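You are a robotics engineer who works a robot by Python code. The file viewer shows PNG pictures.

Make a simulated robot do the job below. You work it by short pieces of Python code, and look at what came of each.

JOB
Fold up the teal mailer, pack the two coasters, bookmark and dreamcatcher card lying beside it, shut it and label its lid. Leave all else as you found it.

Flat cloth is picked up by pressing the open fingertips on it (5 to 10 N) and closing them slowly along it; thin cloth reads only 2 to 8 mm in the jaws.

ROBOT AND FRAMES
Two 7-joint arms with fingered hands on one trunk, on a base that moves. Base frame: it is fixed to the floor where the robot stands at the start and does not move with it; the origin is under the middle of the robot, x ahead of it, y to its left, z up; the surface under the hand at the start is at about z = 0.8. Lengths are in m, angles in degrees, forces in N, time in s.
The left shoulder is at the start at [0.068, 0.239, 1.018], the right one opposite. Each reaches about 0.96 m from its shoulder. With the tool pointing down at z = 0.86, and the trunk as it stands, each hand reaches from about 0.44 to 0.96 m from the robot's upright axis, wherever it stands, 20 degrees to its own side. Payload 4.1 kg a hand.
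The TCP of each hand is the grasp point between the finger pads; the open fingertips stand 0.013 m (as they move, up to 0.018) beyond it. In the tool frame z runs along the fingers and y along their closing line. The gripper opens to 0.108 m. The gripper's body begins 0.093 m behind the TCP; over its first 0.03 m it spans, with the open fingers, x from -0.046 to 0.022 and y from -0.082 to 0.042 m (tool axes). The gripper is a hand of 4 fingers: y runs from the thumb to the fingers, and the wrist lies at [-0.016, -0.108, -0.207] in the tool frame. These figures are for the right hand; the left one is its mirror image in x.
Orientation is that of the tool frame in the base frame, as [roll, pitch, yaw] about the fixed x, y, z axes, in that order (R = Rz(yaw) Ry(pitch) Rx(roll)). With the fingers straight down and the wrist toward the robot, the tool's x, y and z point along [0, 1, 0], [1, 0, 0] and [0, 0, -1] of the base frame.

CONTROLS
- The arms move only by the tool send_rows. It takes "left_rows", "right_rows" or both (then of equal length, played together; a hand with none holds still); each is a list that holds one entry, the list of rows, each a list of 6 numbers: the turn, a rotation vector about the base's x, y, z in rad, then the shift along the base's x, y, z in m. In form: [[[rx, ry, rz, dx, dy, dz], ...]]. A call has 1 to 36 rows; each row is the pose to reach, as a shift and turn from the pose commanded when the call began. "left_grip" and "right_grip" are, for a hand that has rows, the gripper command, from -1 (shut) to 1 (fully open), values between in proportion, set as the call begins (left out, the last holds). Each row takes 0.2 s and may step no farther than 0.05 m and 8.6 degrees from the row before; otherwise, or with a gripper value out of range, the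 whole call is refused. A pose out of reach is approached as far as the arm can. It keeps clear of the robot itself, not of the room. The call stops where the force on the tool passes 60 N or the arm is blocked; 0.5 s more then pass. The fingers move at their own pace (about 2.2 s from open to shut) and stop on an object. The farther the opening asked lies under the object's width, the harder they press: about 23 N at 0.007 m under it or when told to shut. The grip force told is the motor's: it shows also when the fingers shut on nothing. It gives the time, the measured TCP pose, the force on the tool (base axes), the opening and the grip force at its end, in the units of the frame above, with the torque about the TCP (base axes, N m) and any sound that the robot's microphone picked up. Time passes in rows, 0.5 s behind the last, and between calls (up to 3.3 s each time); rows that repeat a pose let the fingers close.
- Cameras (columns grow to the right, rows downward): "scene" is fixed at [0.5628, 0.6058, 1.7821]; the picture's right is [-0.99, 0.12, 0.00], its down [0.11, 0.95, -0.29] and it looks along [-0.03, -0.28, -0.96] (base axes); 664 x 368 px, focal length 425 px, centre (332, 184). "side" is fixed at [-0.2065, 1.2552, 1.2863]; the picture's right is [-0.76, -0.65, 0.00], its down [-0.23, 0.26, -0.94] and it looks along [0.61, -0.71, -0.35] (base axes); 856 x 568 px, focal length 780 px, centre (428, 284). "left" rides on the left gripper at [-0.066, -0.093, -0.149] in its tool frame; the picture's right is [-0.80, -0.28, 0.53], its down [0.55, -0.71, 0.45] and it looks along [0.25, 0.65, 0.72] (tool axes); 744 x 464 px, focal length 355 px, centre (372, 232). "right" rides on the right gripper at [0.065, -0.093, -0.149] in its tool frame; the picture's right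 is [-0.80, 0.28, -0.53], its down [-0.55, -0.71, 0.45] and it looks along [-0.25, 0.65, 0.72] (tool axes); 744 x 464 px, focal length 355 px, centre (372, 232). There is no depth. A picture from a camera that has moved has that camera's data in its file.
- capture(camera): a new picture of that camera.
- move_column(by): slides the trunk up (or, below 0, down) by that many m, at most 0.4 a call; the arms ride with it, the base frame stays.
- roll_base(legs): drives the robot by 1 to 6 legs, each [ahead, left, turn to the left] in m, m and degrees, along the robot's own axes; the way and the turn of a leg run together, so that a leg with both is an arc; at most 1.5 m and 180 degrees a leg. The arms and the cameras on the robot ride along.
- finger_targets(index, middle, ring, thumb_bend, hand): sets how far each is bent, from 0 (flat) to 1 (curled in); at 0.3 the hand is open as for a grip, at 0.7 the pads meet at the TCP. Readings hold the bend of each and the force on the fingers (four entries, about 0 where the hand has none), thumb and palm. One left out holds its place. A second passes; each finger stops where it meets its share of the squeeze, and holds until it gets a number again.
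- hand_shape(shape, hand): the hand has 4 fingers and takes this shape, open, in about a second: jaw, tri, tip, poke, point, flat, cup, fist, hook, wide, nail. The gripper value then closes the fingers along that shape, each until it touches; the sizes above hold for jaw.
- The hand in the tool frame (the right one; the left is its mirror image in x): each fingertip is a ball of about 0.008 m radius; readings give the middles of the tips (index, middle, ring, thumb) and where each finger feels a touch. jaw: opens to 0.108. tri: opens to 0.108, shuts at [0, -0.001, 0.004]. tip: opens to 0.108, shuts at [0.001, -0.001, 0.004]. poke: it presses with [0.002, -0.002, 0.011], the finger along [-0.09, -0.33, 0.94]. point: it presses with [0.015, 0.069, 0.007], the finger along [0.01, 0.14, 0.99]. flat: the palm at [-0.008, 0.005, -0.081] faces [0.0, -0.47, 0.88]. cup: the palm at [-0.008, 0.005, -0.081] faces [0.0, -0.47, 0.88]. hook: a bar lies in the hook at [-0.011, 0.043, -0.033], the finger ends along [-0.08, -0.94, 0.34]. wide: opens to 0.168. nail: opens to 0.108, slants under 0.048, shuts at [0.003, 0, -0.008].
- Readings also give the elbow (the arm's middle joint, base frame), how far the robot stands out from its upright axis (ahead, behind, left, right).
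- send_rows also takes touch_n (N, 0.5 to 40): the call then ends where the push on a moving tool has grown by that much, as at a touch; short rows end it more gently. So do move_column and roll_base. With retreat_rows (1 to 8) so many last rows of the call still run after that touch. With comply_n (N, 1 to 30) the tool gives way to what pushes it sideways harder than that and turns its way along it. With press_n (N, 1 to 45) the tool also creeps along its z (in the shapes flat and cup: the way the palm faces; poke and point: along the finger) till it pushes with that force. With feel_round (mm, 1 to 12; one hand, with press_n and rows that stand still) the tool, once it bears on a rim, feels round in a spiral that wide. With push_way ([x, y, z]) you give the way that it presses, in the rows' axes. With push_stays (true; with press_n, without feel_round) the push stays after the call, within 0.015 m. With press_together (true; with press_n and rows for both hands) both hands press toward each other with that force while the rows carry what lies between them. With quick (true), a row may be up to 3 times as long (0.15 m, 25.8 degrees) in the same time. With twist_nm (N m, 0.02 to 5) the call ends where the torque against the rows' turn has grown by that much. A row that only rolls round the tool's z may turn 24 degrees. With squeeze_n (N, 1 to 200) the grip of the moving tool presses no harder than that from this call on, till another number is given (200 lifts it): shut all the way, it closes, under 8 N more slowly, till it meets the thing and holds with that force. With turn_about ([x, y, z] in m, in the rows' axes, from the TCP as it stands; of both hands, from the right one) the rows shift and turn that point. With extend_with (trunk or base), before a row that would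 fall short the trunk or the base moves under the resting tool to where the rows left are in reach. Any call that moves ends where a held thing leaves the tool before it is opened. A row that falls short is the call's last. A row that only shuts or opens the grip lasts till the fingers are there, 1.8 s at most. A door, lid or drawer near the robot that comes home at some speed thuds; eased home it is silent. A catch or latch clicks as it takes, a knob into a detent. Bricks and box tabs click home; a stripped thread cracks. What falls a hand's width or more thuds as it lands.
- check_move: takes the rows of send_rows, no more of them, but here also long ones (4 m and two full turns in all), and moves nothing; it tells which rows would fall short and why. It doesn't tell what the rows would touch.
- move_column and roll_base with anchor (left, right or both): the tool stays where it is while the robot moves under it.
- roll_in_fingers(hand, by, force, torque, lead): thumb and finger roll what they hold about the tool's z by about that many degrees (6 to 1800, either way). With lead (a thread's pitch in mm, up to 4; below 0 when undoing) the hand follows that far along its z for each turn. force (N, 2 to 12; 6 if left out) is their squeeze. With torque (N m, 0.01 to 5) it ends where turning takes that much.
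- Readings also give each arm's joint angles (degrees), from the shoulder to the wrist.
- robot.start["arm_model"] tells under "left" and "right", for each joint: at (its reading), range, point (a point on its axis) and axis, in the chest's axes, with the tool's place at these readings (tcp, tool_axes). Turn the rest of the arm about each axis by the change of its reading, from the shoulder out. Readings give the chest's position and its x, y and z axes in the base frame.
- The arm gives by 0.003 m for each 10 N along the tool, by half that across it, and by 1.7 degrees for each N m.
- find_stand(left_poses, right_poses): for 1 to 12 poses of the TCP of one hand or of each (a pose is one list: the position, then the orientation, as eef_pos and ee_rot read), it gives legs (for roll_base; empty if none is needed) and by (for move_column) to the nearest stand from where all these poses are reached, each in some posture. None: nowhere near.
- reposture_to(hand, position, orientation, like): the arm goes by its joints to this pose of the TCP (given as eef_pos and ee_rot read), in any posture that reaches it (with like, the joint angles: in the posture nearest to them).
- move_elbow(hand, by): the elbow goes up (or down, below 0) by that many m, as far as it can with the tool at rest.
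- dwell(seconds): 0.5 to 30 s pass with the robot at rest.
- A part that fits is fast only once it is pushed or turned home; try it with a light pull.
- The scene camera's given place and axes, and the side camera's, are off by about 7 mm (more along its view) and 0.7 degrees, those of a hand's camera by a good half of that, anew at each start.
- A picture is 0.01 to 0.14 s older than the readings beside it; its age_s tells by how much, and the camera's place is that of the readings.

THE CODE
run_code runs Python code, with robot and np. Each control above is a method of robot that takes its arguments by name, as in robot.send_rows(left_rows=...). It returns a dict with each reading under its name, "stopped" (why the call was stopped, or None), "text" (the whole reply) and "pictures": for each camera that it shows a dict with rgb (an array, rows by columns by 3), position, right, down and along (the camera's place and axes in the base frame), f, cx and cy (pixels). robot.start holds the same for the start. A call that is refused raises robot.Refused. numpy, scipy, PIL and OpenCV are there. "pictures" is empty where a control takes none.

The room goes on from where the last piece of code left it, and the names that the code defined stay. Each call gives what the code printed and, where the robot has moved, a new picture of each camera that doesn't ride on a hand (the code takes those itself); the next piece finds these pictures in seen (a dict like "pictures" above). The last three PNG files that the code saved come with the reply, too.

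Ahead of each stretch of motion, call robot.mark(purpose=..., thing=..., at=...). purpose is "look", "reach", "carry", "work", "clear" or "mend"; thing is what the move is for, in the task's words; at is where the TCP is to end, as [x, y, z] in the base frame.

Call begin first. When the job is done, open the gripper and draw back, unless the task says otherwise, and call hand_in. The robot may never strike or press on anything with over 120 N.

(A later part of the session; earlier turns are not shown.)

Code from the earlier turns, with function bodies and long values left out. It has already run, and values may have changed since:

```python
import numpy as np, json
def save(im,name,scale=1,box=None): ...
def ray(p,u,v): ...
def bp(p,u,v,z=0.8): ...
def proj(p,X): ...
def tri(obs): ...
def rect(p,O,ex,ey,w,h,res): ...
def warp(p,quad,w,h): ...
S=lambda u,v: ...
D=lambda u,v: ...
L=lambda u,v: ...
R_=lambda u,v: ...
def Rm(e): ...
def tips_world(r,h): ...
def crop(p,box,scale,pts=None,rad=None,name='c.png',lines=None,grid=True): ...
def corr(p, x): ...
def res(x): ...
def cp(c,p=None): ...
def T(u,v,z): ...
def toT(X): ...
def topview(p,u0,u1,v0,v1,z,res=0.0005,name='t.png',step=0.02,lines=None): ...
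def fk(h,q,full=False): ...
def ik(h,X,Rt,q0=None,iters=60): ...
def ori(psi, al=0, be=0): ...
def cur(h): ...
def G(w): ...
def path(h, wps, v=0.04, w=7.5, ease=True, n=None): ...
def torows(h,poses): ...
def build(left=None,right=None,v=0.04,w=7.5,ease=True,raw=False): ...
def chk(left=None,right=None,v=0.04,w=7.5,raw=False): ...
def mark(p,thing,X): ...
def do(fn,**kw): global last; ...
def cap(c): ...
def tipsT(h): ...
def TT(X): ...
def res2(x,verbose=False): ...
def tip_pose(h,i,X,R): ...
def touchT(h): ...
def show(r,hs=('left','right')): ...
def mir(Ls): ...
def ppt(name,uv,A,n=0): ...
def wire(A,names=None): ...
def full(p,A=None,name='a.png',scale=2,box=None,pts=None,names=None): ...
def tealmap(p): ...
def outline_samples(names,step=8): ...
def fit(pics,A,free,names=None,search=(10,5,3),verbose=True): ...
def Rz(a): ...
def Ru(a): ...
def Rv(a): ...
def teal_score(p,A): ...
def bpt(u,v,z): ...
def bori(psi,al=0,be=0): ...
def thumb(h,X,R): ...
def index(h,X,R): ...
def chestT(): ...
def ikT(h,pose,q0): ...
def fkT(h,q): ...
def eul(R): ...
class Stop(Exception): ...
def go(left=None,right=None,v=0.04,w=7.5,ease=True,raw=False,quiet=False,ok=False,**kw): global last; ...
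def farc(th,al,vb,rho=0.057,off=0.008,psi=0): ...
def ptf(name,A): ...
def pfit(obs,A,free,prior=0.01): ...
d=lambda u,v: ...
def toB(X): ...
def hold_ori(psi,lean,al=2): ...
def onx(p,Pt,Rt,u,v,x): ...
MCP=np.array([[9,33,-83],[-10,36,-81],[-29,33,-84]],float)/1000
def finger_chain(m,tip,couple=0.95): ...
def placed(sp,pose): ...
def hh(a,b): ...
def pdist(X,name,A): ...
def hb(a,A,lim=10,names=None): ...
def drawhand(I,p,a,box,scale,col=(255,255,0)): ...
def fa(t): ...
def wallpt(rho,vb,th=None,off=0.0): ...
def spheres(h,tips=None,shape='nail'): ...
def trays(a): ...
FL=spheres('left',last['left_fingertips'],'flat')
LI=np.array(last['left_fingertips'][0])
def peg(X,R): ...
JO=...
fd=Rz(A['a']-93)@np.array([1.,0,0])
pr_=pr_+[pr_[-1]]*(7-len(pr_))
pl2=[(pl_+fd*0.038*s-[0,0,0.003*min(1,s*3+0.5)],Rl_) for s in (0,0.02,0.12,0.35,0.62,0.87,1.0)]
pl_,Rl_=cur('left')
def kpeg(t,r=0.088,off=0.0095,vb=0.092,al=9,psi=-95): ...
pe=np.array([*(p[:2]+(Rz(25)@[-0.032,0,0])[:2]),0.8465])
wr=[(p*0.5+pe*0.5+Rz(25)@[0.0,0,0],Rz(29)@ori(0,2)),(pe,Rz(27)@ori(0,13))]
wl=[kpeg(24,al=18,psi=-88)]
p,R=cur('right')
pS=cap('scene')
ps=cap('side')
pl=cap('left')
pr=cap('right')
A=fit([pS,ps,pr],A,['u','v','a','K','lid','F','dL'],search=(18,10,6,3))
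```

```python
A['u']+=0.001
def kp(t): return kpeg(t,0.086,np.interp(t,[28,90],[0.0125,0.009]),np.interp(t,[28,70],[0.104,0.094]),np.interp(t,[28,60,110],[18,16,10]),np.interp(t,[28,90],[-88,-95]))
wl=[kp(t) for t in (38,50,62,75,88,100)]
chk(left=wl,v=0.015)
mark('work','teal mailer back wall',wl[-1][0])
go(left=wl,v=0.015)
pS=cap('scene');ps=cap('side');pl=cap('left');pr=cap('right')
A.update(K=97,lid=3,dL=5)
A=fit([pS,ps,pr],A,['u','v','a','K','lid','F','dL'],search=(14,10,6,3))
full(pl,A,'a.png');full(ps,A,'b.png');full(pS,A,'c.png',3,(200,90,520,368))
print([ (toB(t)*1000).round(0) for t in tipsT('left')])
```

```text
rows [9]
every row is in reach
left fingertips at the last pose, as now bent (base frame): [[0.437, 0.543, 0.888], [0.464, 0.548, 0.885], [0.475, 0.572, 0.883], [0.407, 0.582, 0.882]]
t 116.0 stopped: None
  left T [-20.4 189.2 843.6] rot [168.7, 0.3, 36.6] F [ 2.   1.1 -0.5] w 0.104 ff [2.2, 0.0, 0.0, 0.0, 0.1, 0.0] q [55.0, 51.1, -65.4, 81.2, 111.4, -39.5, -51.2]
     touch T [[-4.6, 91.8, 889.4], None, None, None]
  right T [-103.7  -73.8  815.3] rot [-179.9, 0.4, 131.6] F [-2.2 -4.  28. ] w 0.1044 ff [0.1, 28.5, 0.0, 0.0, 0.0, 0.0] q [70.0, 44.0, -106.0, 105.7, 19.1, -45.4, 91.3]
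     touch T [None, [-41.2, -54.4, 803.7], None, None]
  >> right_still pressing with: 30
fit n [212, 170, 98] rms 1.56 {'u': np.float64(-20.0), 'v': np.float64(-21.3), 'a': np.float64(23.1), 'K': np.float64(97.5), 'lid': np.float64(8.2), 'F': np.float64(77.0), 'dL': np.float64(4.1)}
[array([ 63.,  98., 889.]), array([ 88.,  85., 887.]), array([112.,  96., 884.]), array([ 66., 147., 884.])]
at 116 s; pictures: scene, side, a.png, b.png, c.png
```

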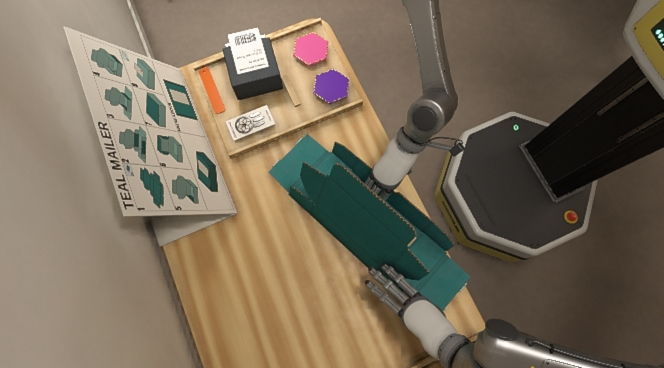

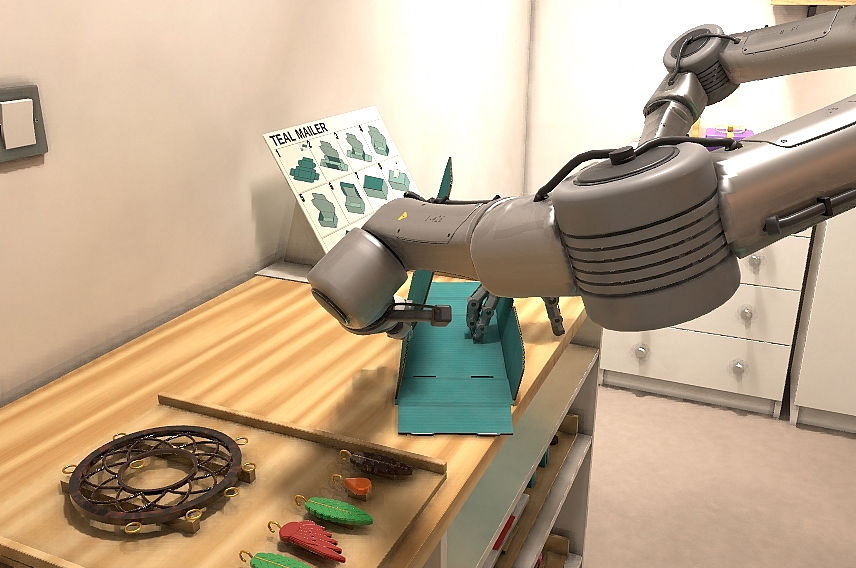

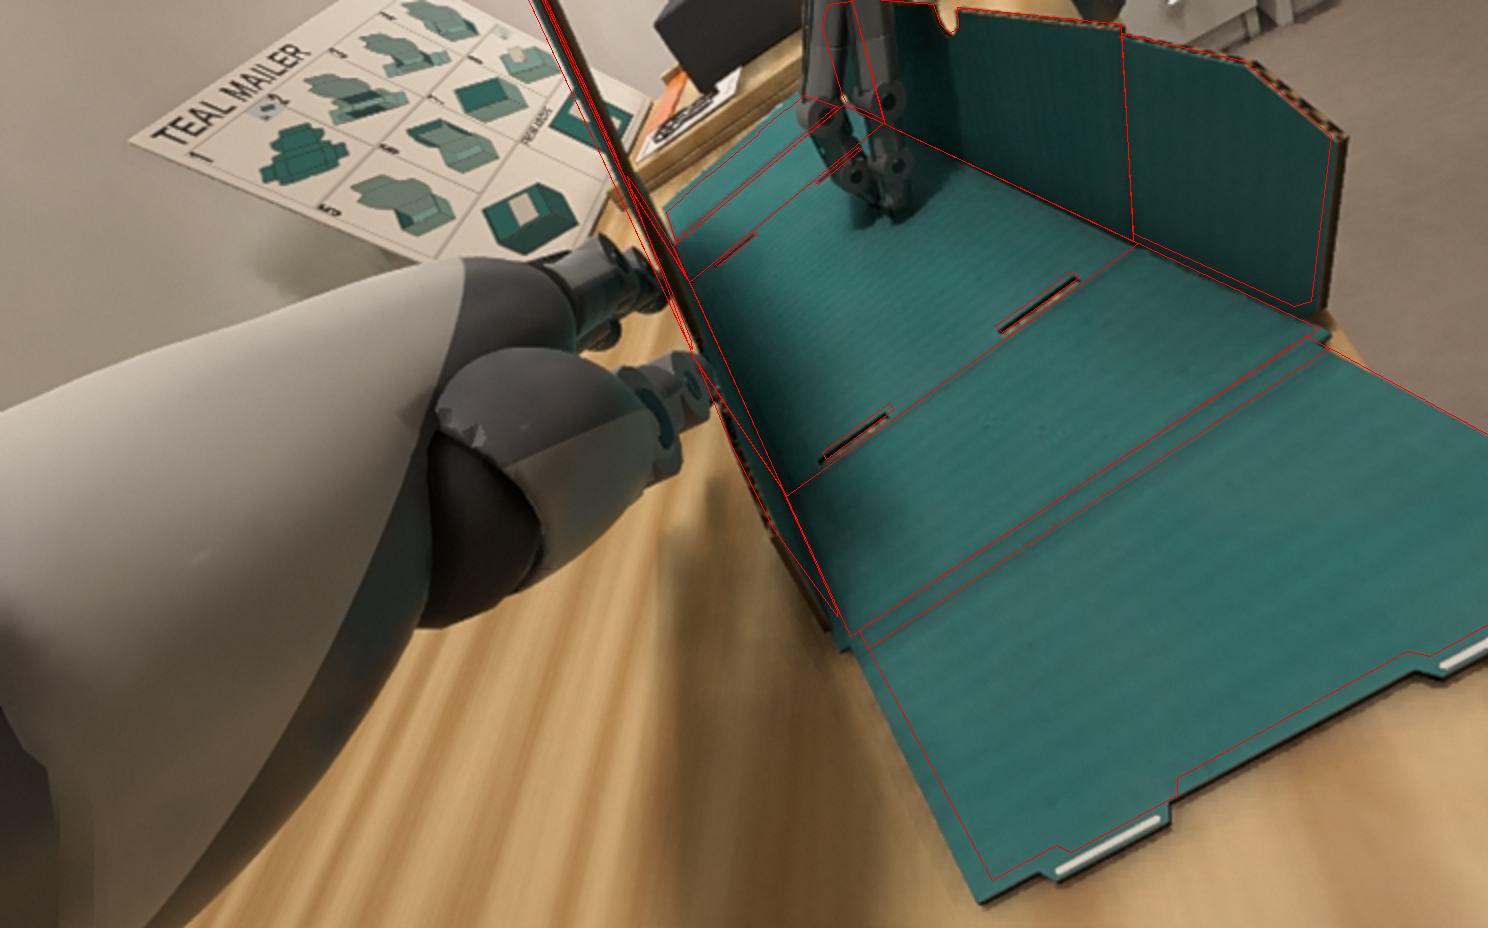

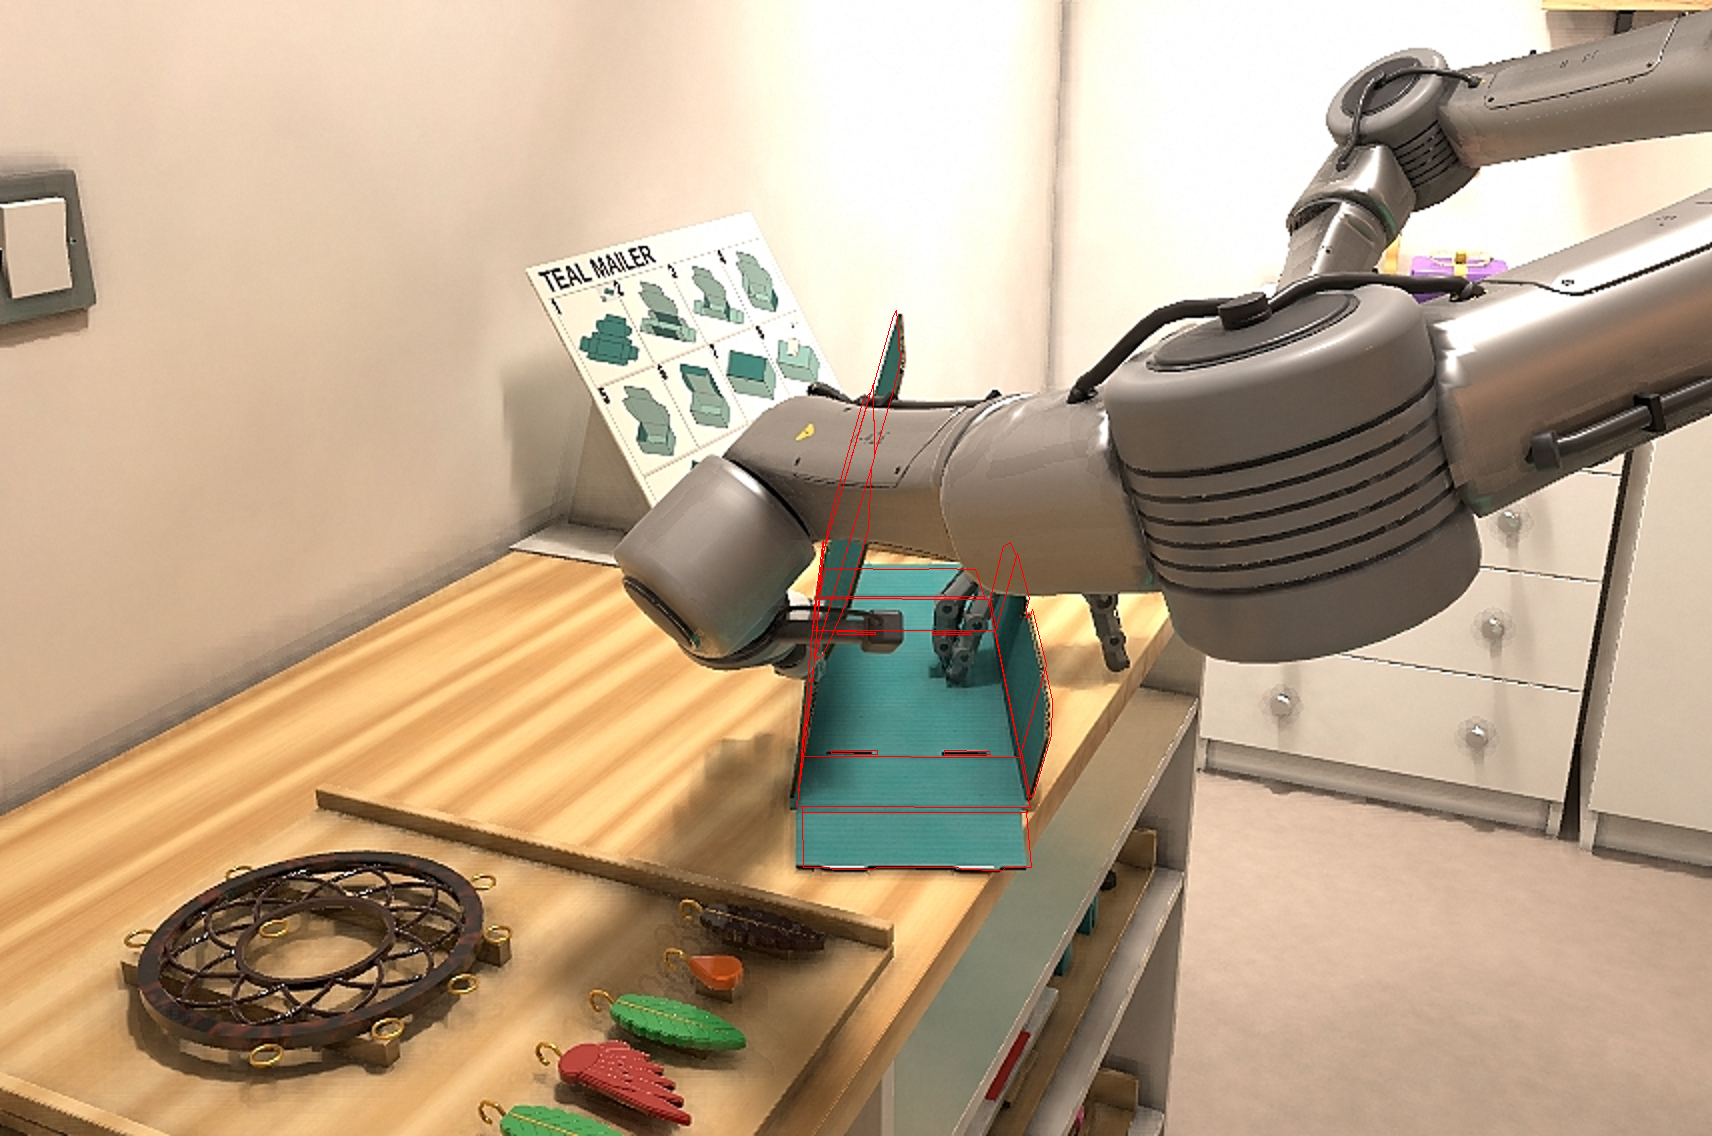

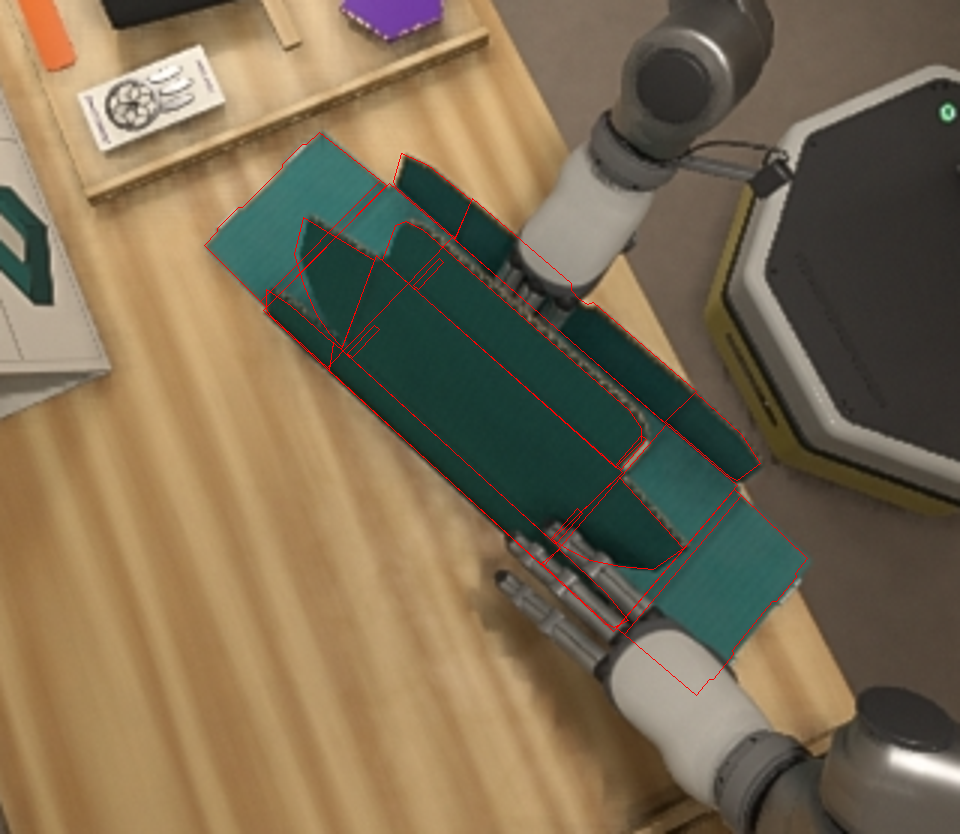

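```python
import inspect
P={c:cap(c) for c in ['scene','side','left','right']}
full(P['scene'],A,'a.png',3,(200,60,520,300))
full(P['side'],A,'b.png',2,(150,100,700,480))
full(P['left'],A,'c.png',1.5)
for K in (110,120,125,130,133,136):
    print(K,hb(placed(JO,cur('right')),dict(A,K=K,lid=8),lim=30,names=['lid','tuck','K','dL','dR','eKL','eKR']), hh(placed(FL,kp(K+2)),placed(JO,cur('right'))))
```

```text
110 {'table': (4, 'm3')} (122, 'i3', 'i1')
120 {'table': (4, 'm3')} (112, 'i3', 'i1')
125 {'lid': (28, 'palm'), 'tuck': (29, 'wrist'), 'table': (4, 'm3')} (108, 'i3', 'i1')
130 {'lid': (13, 'palm'), 'tuck': (10, 'wrist'), 'table': (4, 'm3')} (104, 'i3', 'i1')
133 {'lid': (4, 'palm'), 'tuck': (0, 'ring'), 'table': (4, 'm3')} (101, 'i3', 'i1')
136 {'lid': (-5, 'palm'), 'tuck': (-14, 'ring'), 'table': (4, 'm3')} (99, 'i3', 'i1')
at 116 s; pictures: a.png, b.png, c.png
```

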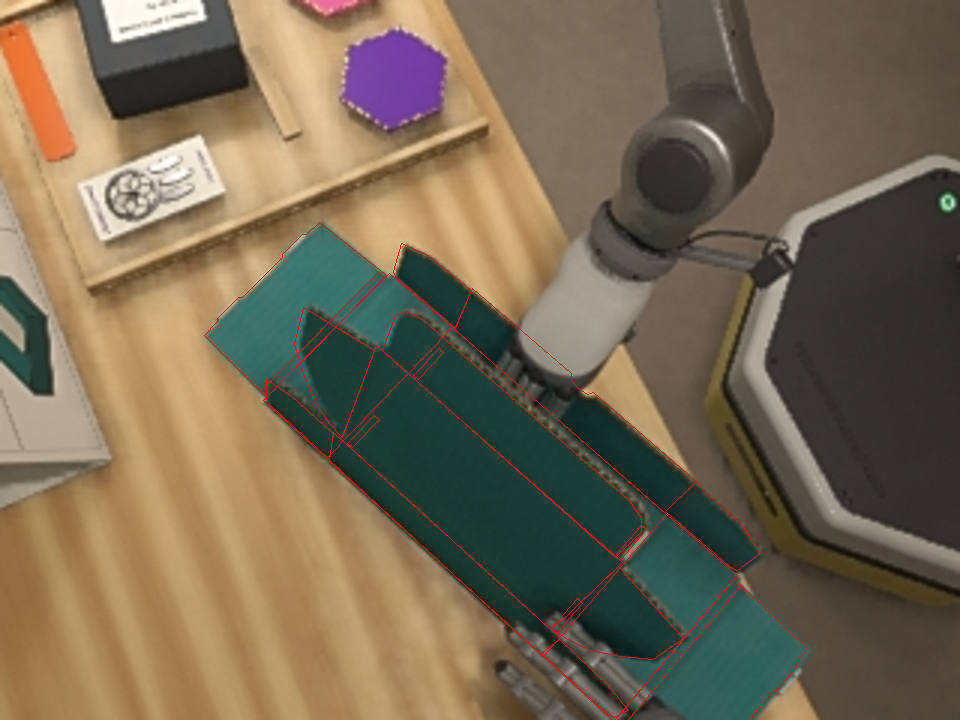

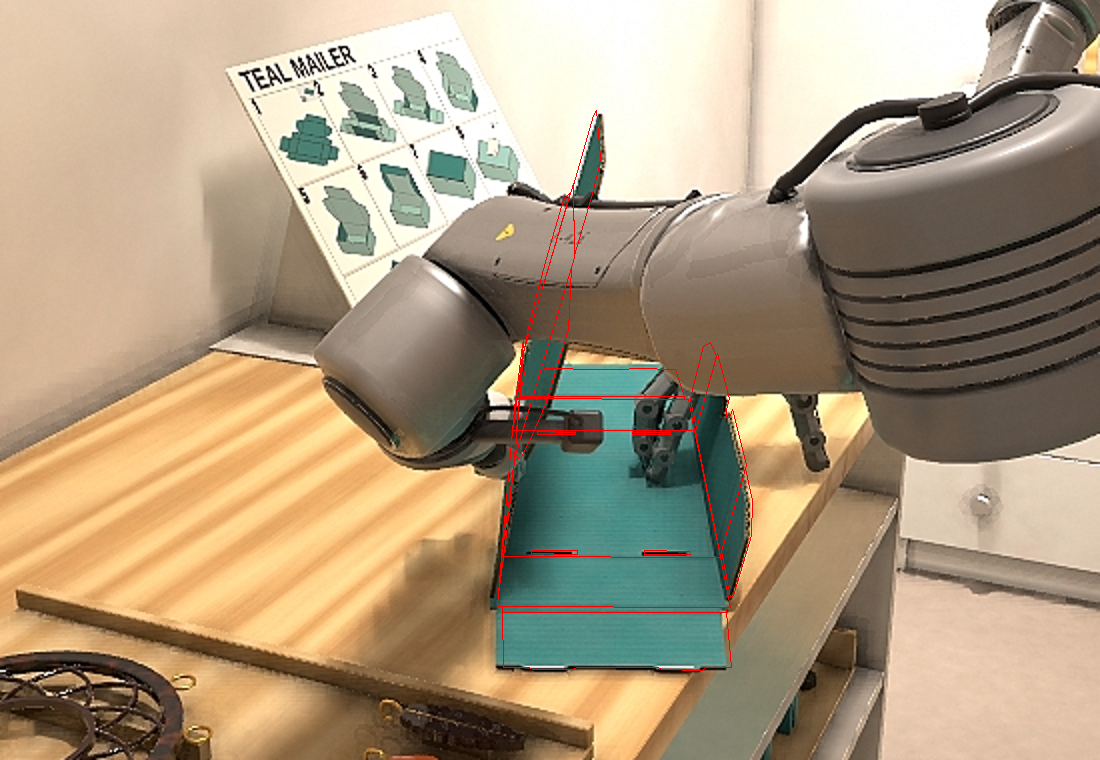

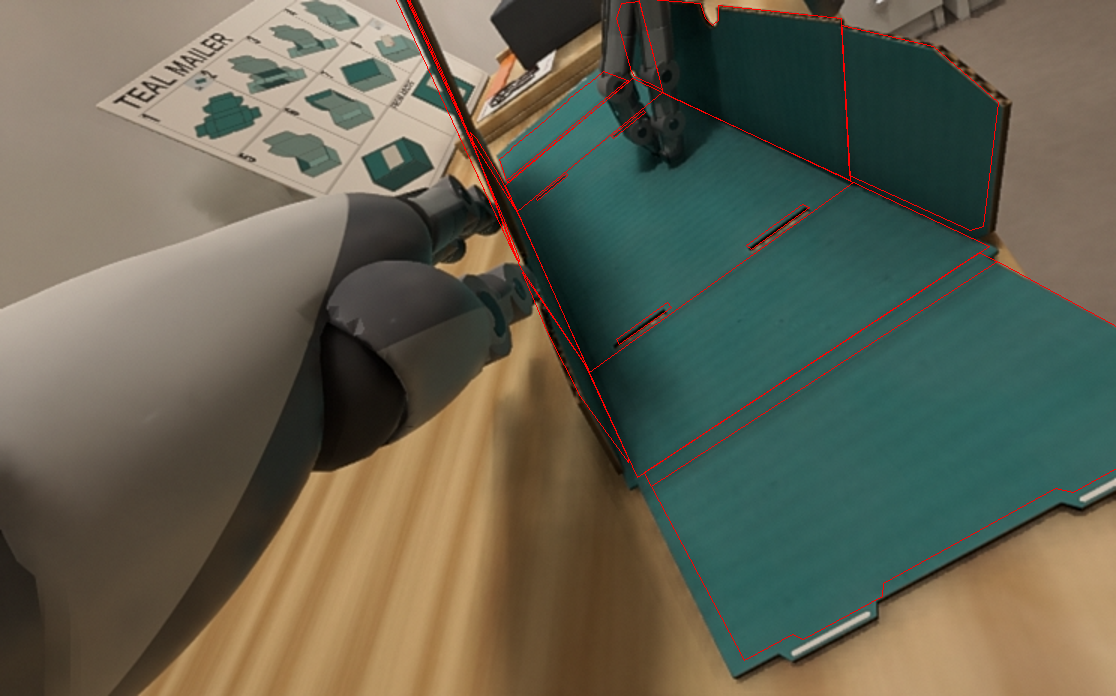

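```python
mark('work','teal mailer: back wall',kp(135)[0])
go(left=[kp(t) for t in (112,124,135)],v=0.02)
P={c:cap(c) for c in ['scene','side','left']}
A2=fit([P['scene'],P['side'],P['left']],dict(A,K=132,lid=9),['u','v','a','K','lid'],search=(8,4,3))
full(P['side'],A2,'b.png',2,(150,100,700,480))
full(P['left'],A2,'c.png',1.5)
```

```text
t 117.3 stopped: None
  left T [-59.1 171.8 826.3] rot [169.7, 0.0, 34.9] F [1.3 1.4 0.8] w 0.104 ff [1.5, 0.1, 0.0, 0.0, 0.0, 0.0] q [54.2, 53.0, -70.4, 89.5, 106.2, -33.8, -45.5]
     touch T [[-44.8, 72.9, 867.4], None, None, None]
  right T [-103.   -74.2  815.1] rot [179.7, 0.5, 131.6] F [-1.8 -4.7 31.6] w 0.1047 ff [0.0, 31.1, 0.0, 0.1, 0.1, 0.0] q [69.7, 44.1, -105.9, 105.5, 18.6, -45.4, 91.4]
     touch T [None, [-39.7, -55.6, 802.1], None, None]
  >> right_still pressing with: 30
fit n [215, 146, 122] rms 1.42 {'u': np.float64(-19.6), 'v': np.float64(-19.3), 'a': np.float64(22.5), 'K': np.float64(133.1), 'lid': np.float64(4.6)}
at 117 s; pictures: scene, side, b.png, c.png
```

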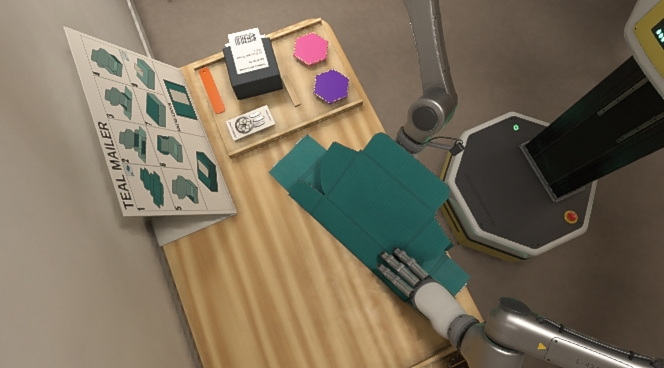

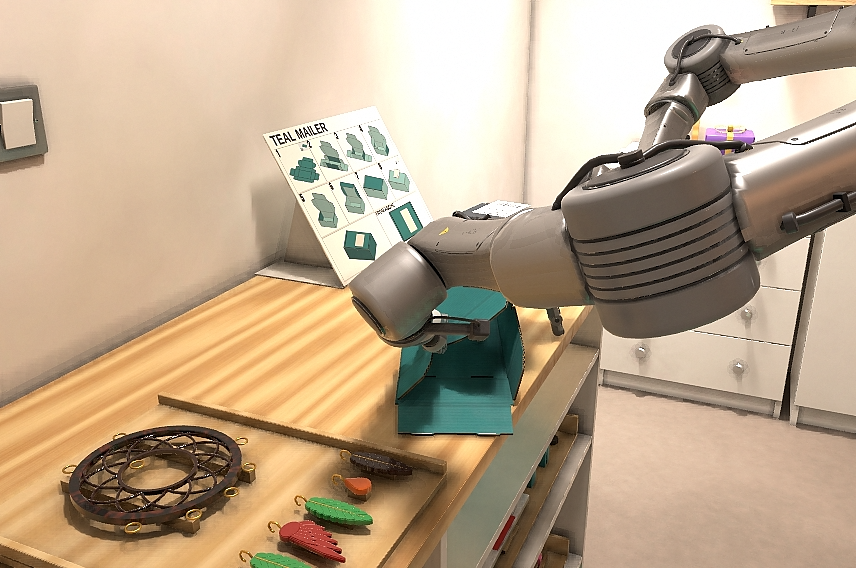

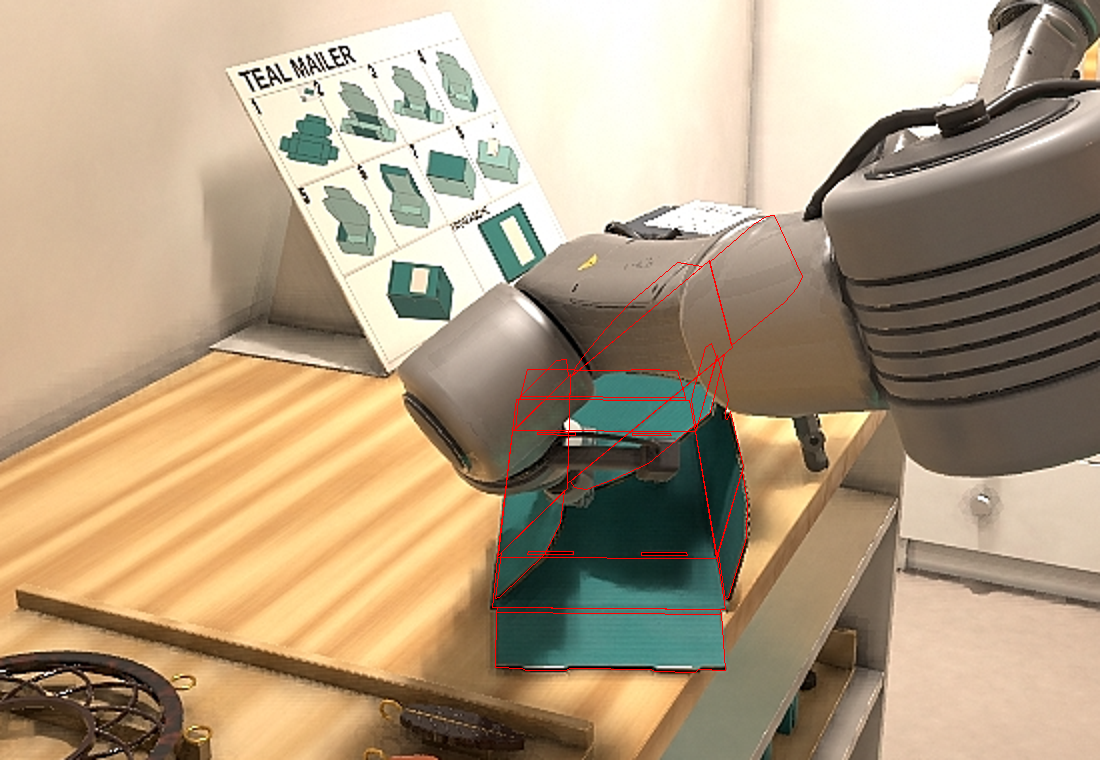

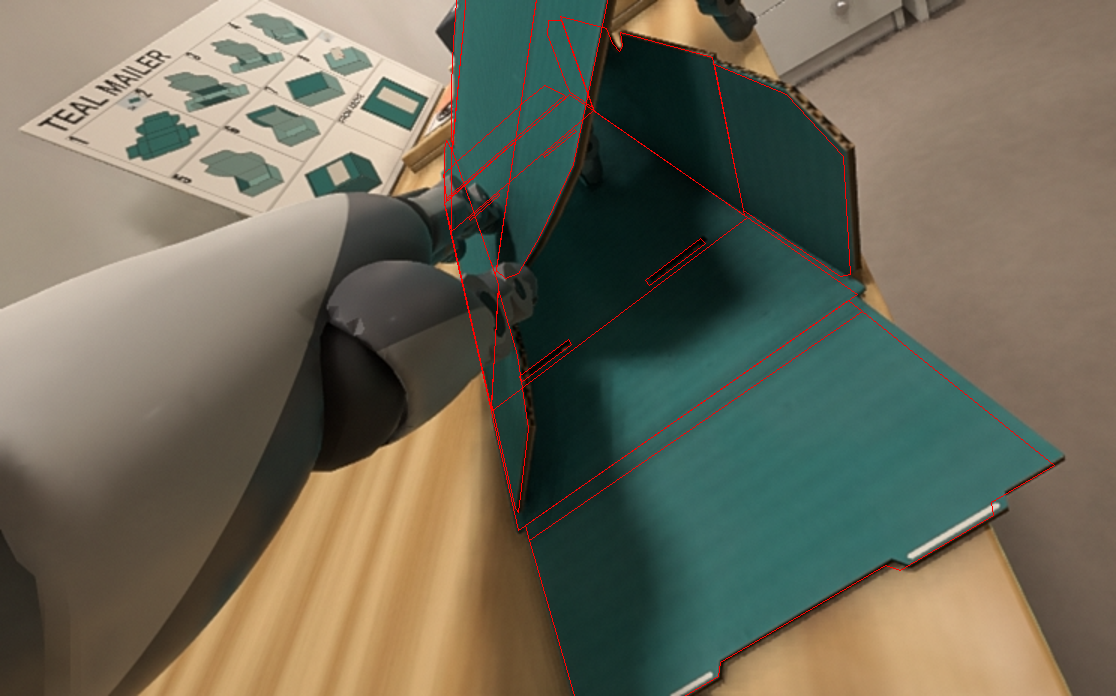

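```python
A.update({k:A2[k] for k in ('u','v','a')})
A3=fit([P['left']],A2,['u','v','a'],names=['oL','tL','iL','eFL','F'],search=(8,4,3))
topview(P['left'],-0.22,-0.06,0.08,0.26,0.8005,0.0002,'a.png',0.01,wire(A3,['oL','tL','iL']))
topview(P['scene'],-0.22,-0.06,0.08,0.26,0.8005,0.0002,'b.png',0.01,wire(A3,['oL','tL','iL']))
print(ppt('iL',(-67.5,256.5),A3))
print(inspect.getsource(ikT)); print(LI); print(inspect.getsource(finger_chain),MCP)
```

```text
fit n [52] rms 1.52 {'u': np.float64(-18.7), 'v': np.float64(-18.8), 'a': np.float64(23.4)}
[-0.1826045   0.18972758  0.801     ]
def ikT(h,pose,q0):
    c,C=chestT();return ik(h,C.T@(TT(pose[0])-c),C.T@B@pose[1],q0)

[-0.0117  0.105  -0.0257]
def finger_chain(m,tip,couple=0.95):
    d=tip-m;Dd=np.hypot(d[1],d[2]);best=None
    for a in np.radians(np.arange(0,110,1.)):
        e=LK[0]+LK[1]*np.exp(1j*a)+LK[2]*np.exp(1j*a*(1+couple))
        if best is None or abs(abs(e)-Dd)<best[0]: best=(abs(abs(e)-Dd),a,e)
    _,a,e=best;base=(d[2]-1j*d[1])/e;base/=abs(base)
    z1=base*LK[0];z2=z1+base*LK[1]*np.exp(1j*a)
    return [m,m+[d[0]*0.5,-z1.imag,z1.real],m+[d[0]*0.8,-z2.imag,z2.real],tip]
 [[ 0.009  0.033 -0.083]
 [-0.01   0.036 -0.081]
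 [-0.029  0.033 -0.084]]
at 117 s; pictures: a.png, b.png
```

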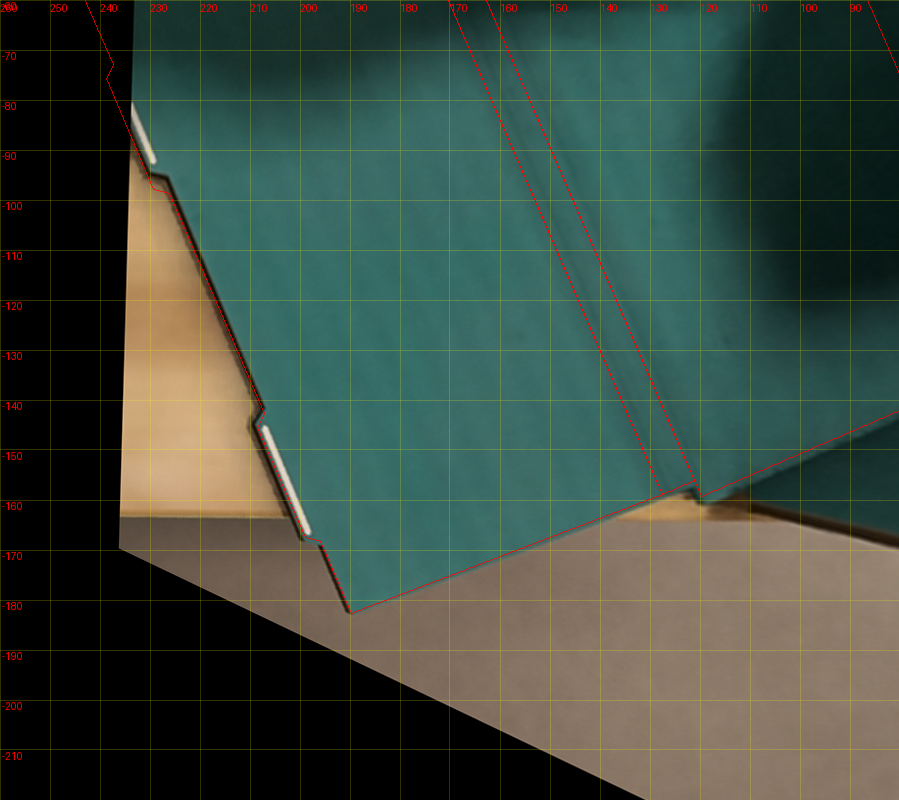

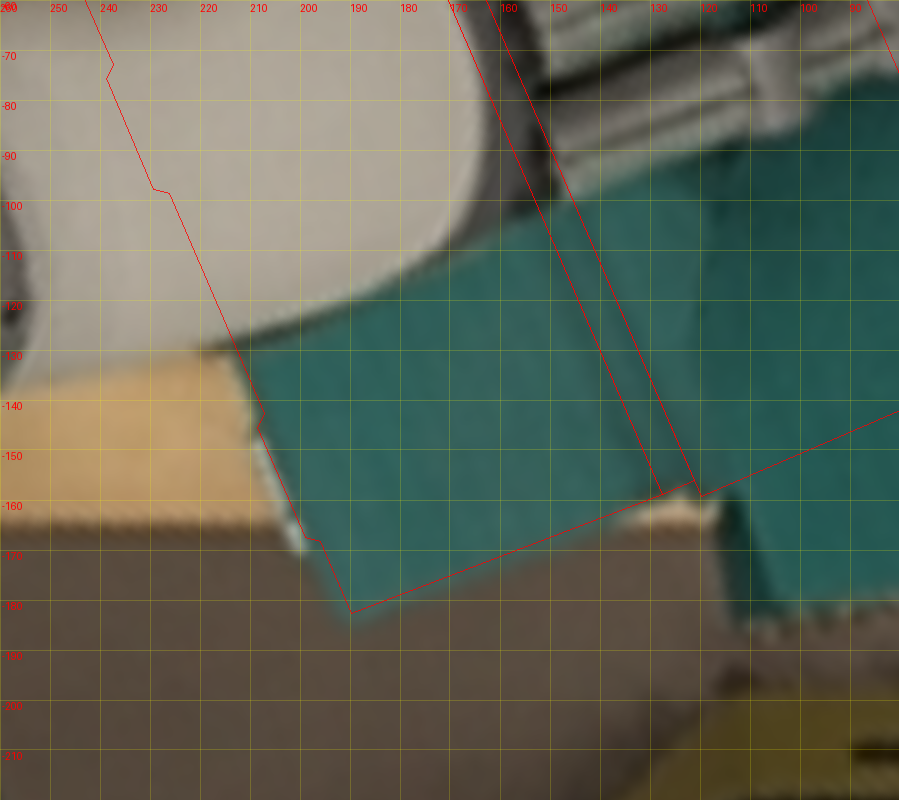

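```python
A.update(u=-0.019,v=-0.019,a=23.0)
W=[kp(t) for t in (122,108,94,80,68)]+[kpeg(60,0.086,0.010,0.125,8,-95),kpeg(56,0.088,0.010,0.16,5,-98)]
for w_ in W: print(hb(placed(FL,w_),dict(A,K=68,lid=0),lim=8))
mark('work','teal mailer: back wall',W[-1][0])
go(left=W,v=0.022)
P={c:cap(c) for c in ['scene','side','left']}
A2=fit([P['scene'],P['side'],P['left']],dict(A,K=72,lid=0),['u','v','a','K','lid','F'],search=(12,6,3))
full(P['side'],A2,'b.png',2,(150,100,700,480))
full(P['left'],A2,'c.png',1.5)
```

```text
{}
{'lid': (-4, 'r3'), 'dL': (-2, 'r2')}
{'lid': (0, 'm3'), 'dL': (-6, 'r1')}
{'lid': (0, 'i3'), 'eKL': (8, 't3'), 'dL': (-2, 'm1')}
{'lid': (0, 'i3'), 'dL': (-2, 'i1')}
{}
{}
t 120.6 stopped: None
  left T [ 26.8 282.8 831. ] rot [175.0, 0.2, 31.4] F [-0.6  0.4  0.4] w 0.0 ff [0.0, 0.0, 0.0, 0.0, 0.1, 0.0] q [59.0, 43.2, -59.6, 51.2, 116.4, -60.7, -73.3]
  right T [-102.7  -73.9  814.9] rot [179.8, 0.5, 131.7] F [-1.6 -3.1 30.6] w 0.1044 ff [0.1, 30.0, 0.0, 0.1, 0.1, 0.0] q [69.6, 44.0, -105.9, 105.4, 18.5, -45.2, 91.3]
     touch T [None, [-40.7, -55.4, 803.3], None, None]
  >> right_still pressing with: 30
fit n [152, 101, 64] rms 1.42 {'u': np.float64(-19.3), 'v': np.float64(-17.7), 'a': np.float64(22.8), 'K': np.float64(68.4), 'lid': np.float64(11.4), 'F': np.float64(78.1)}
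at 121 s; pictures: scene, side, b.png, c.png
```

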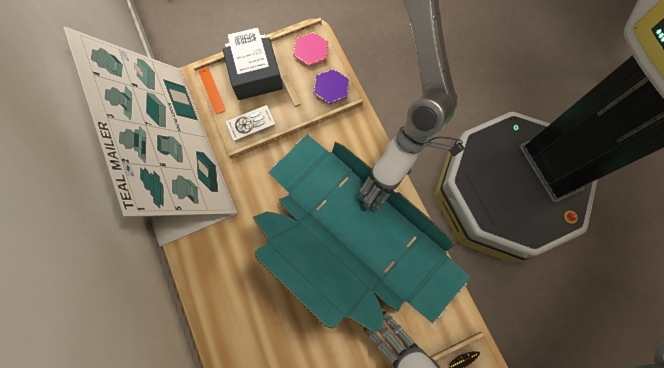

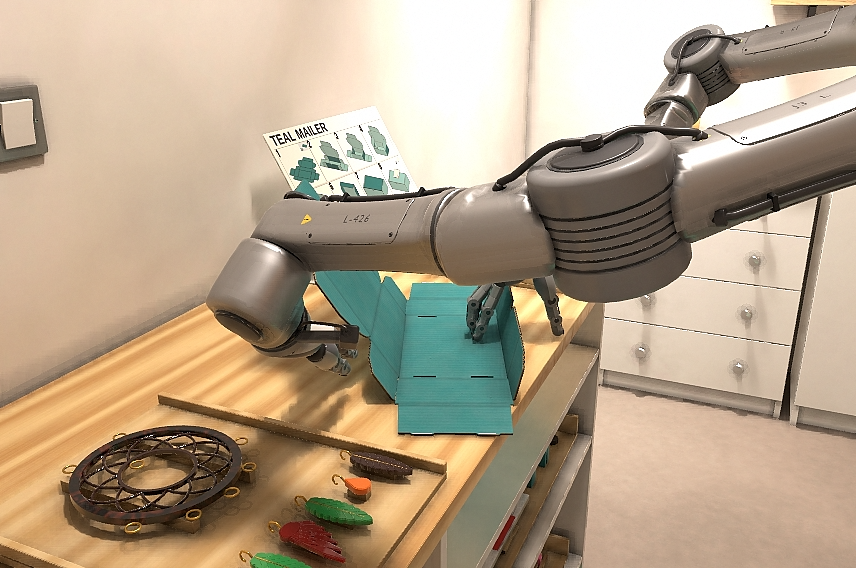

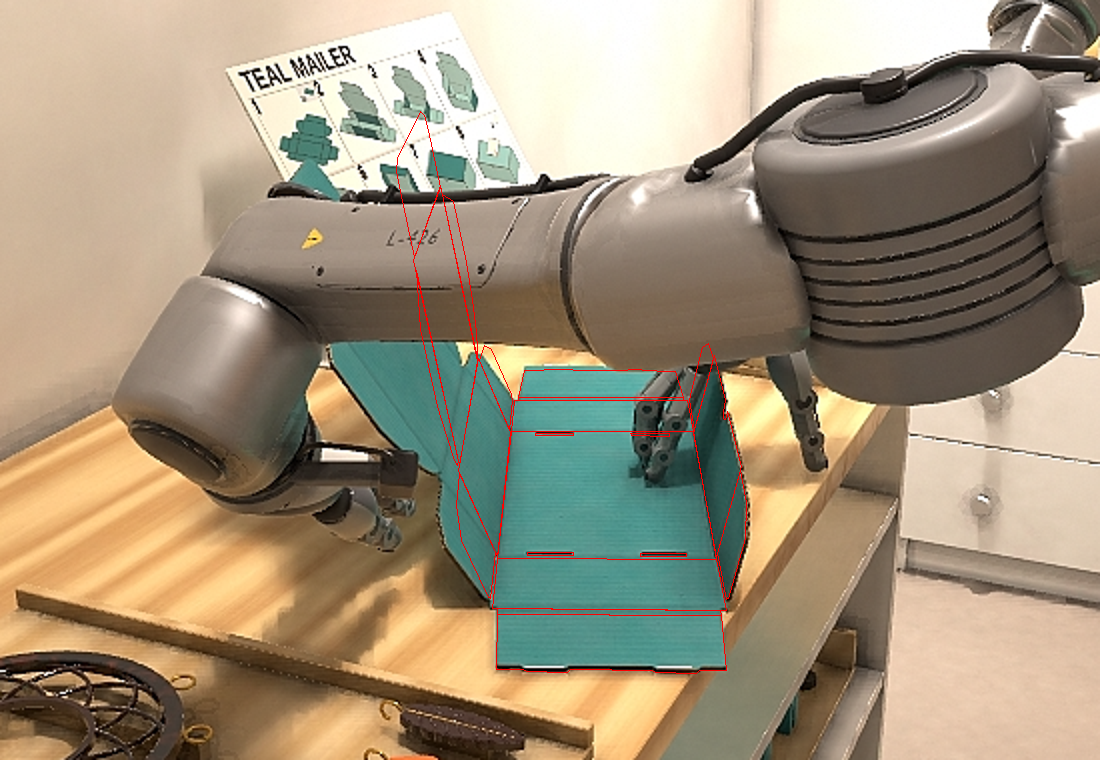

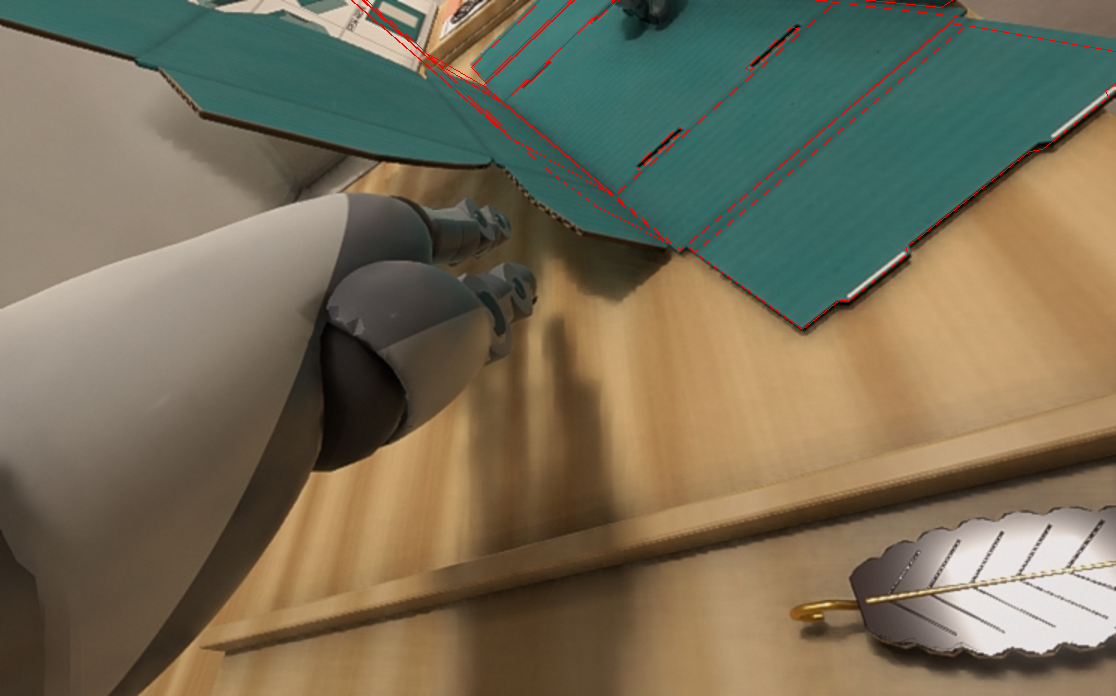

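```python
A2=fit([P['scene'],P['side'],P['left']],dict(A,K=58,lid=-5,dL=0,F=78),['u','v','a','K','lid','F'],search=(12,6,3))
full(P['side'],A2,'b.png',2,(150,100,700,480))
full(P['left'],A2,'c.png',1.5)
full(P['scene'],A2,'a.png',3,(200,100,520,368))
```

```text
fit n [209, 142, 104] rms 1.20 {'u': np.float64(-19.3), 'v': np.float64(-17.7), 'a': np.float64(22.7), 'K': np.float64(56.5), 'lid': np.float64(0.7), 'F': np.float64(78.0)}
at 121 s; pictures: b.png, c.png, a.png
```

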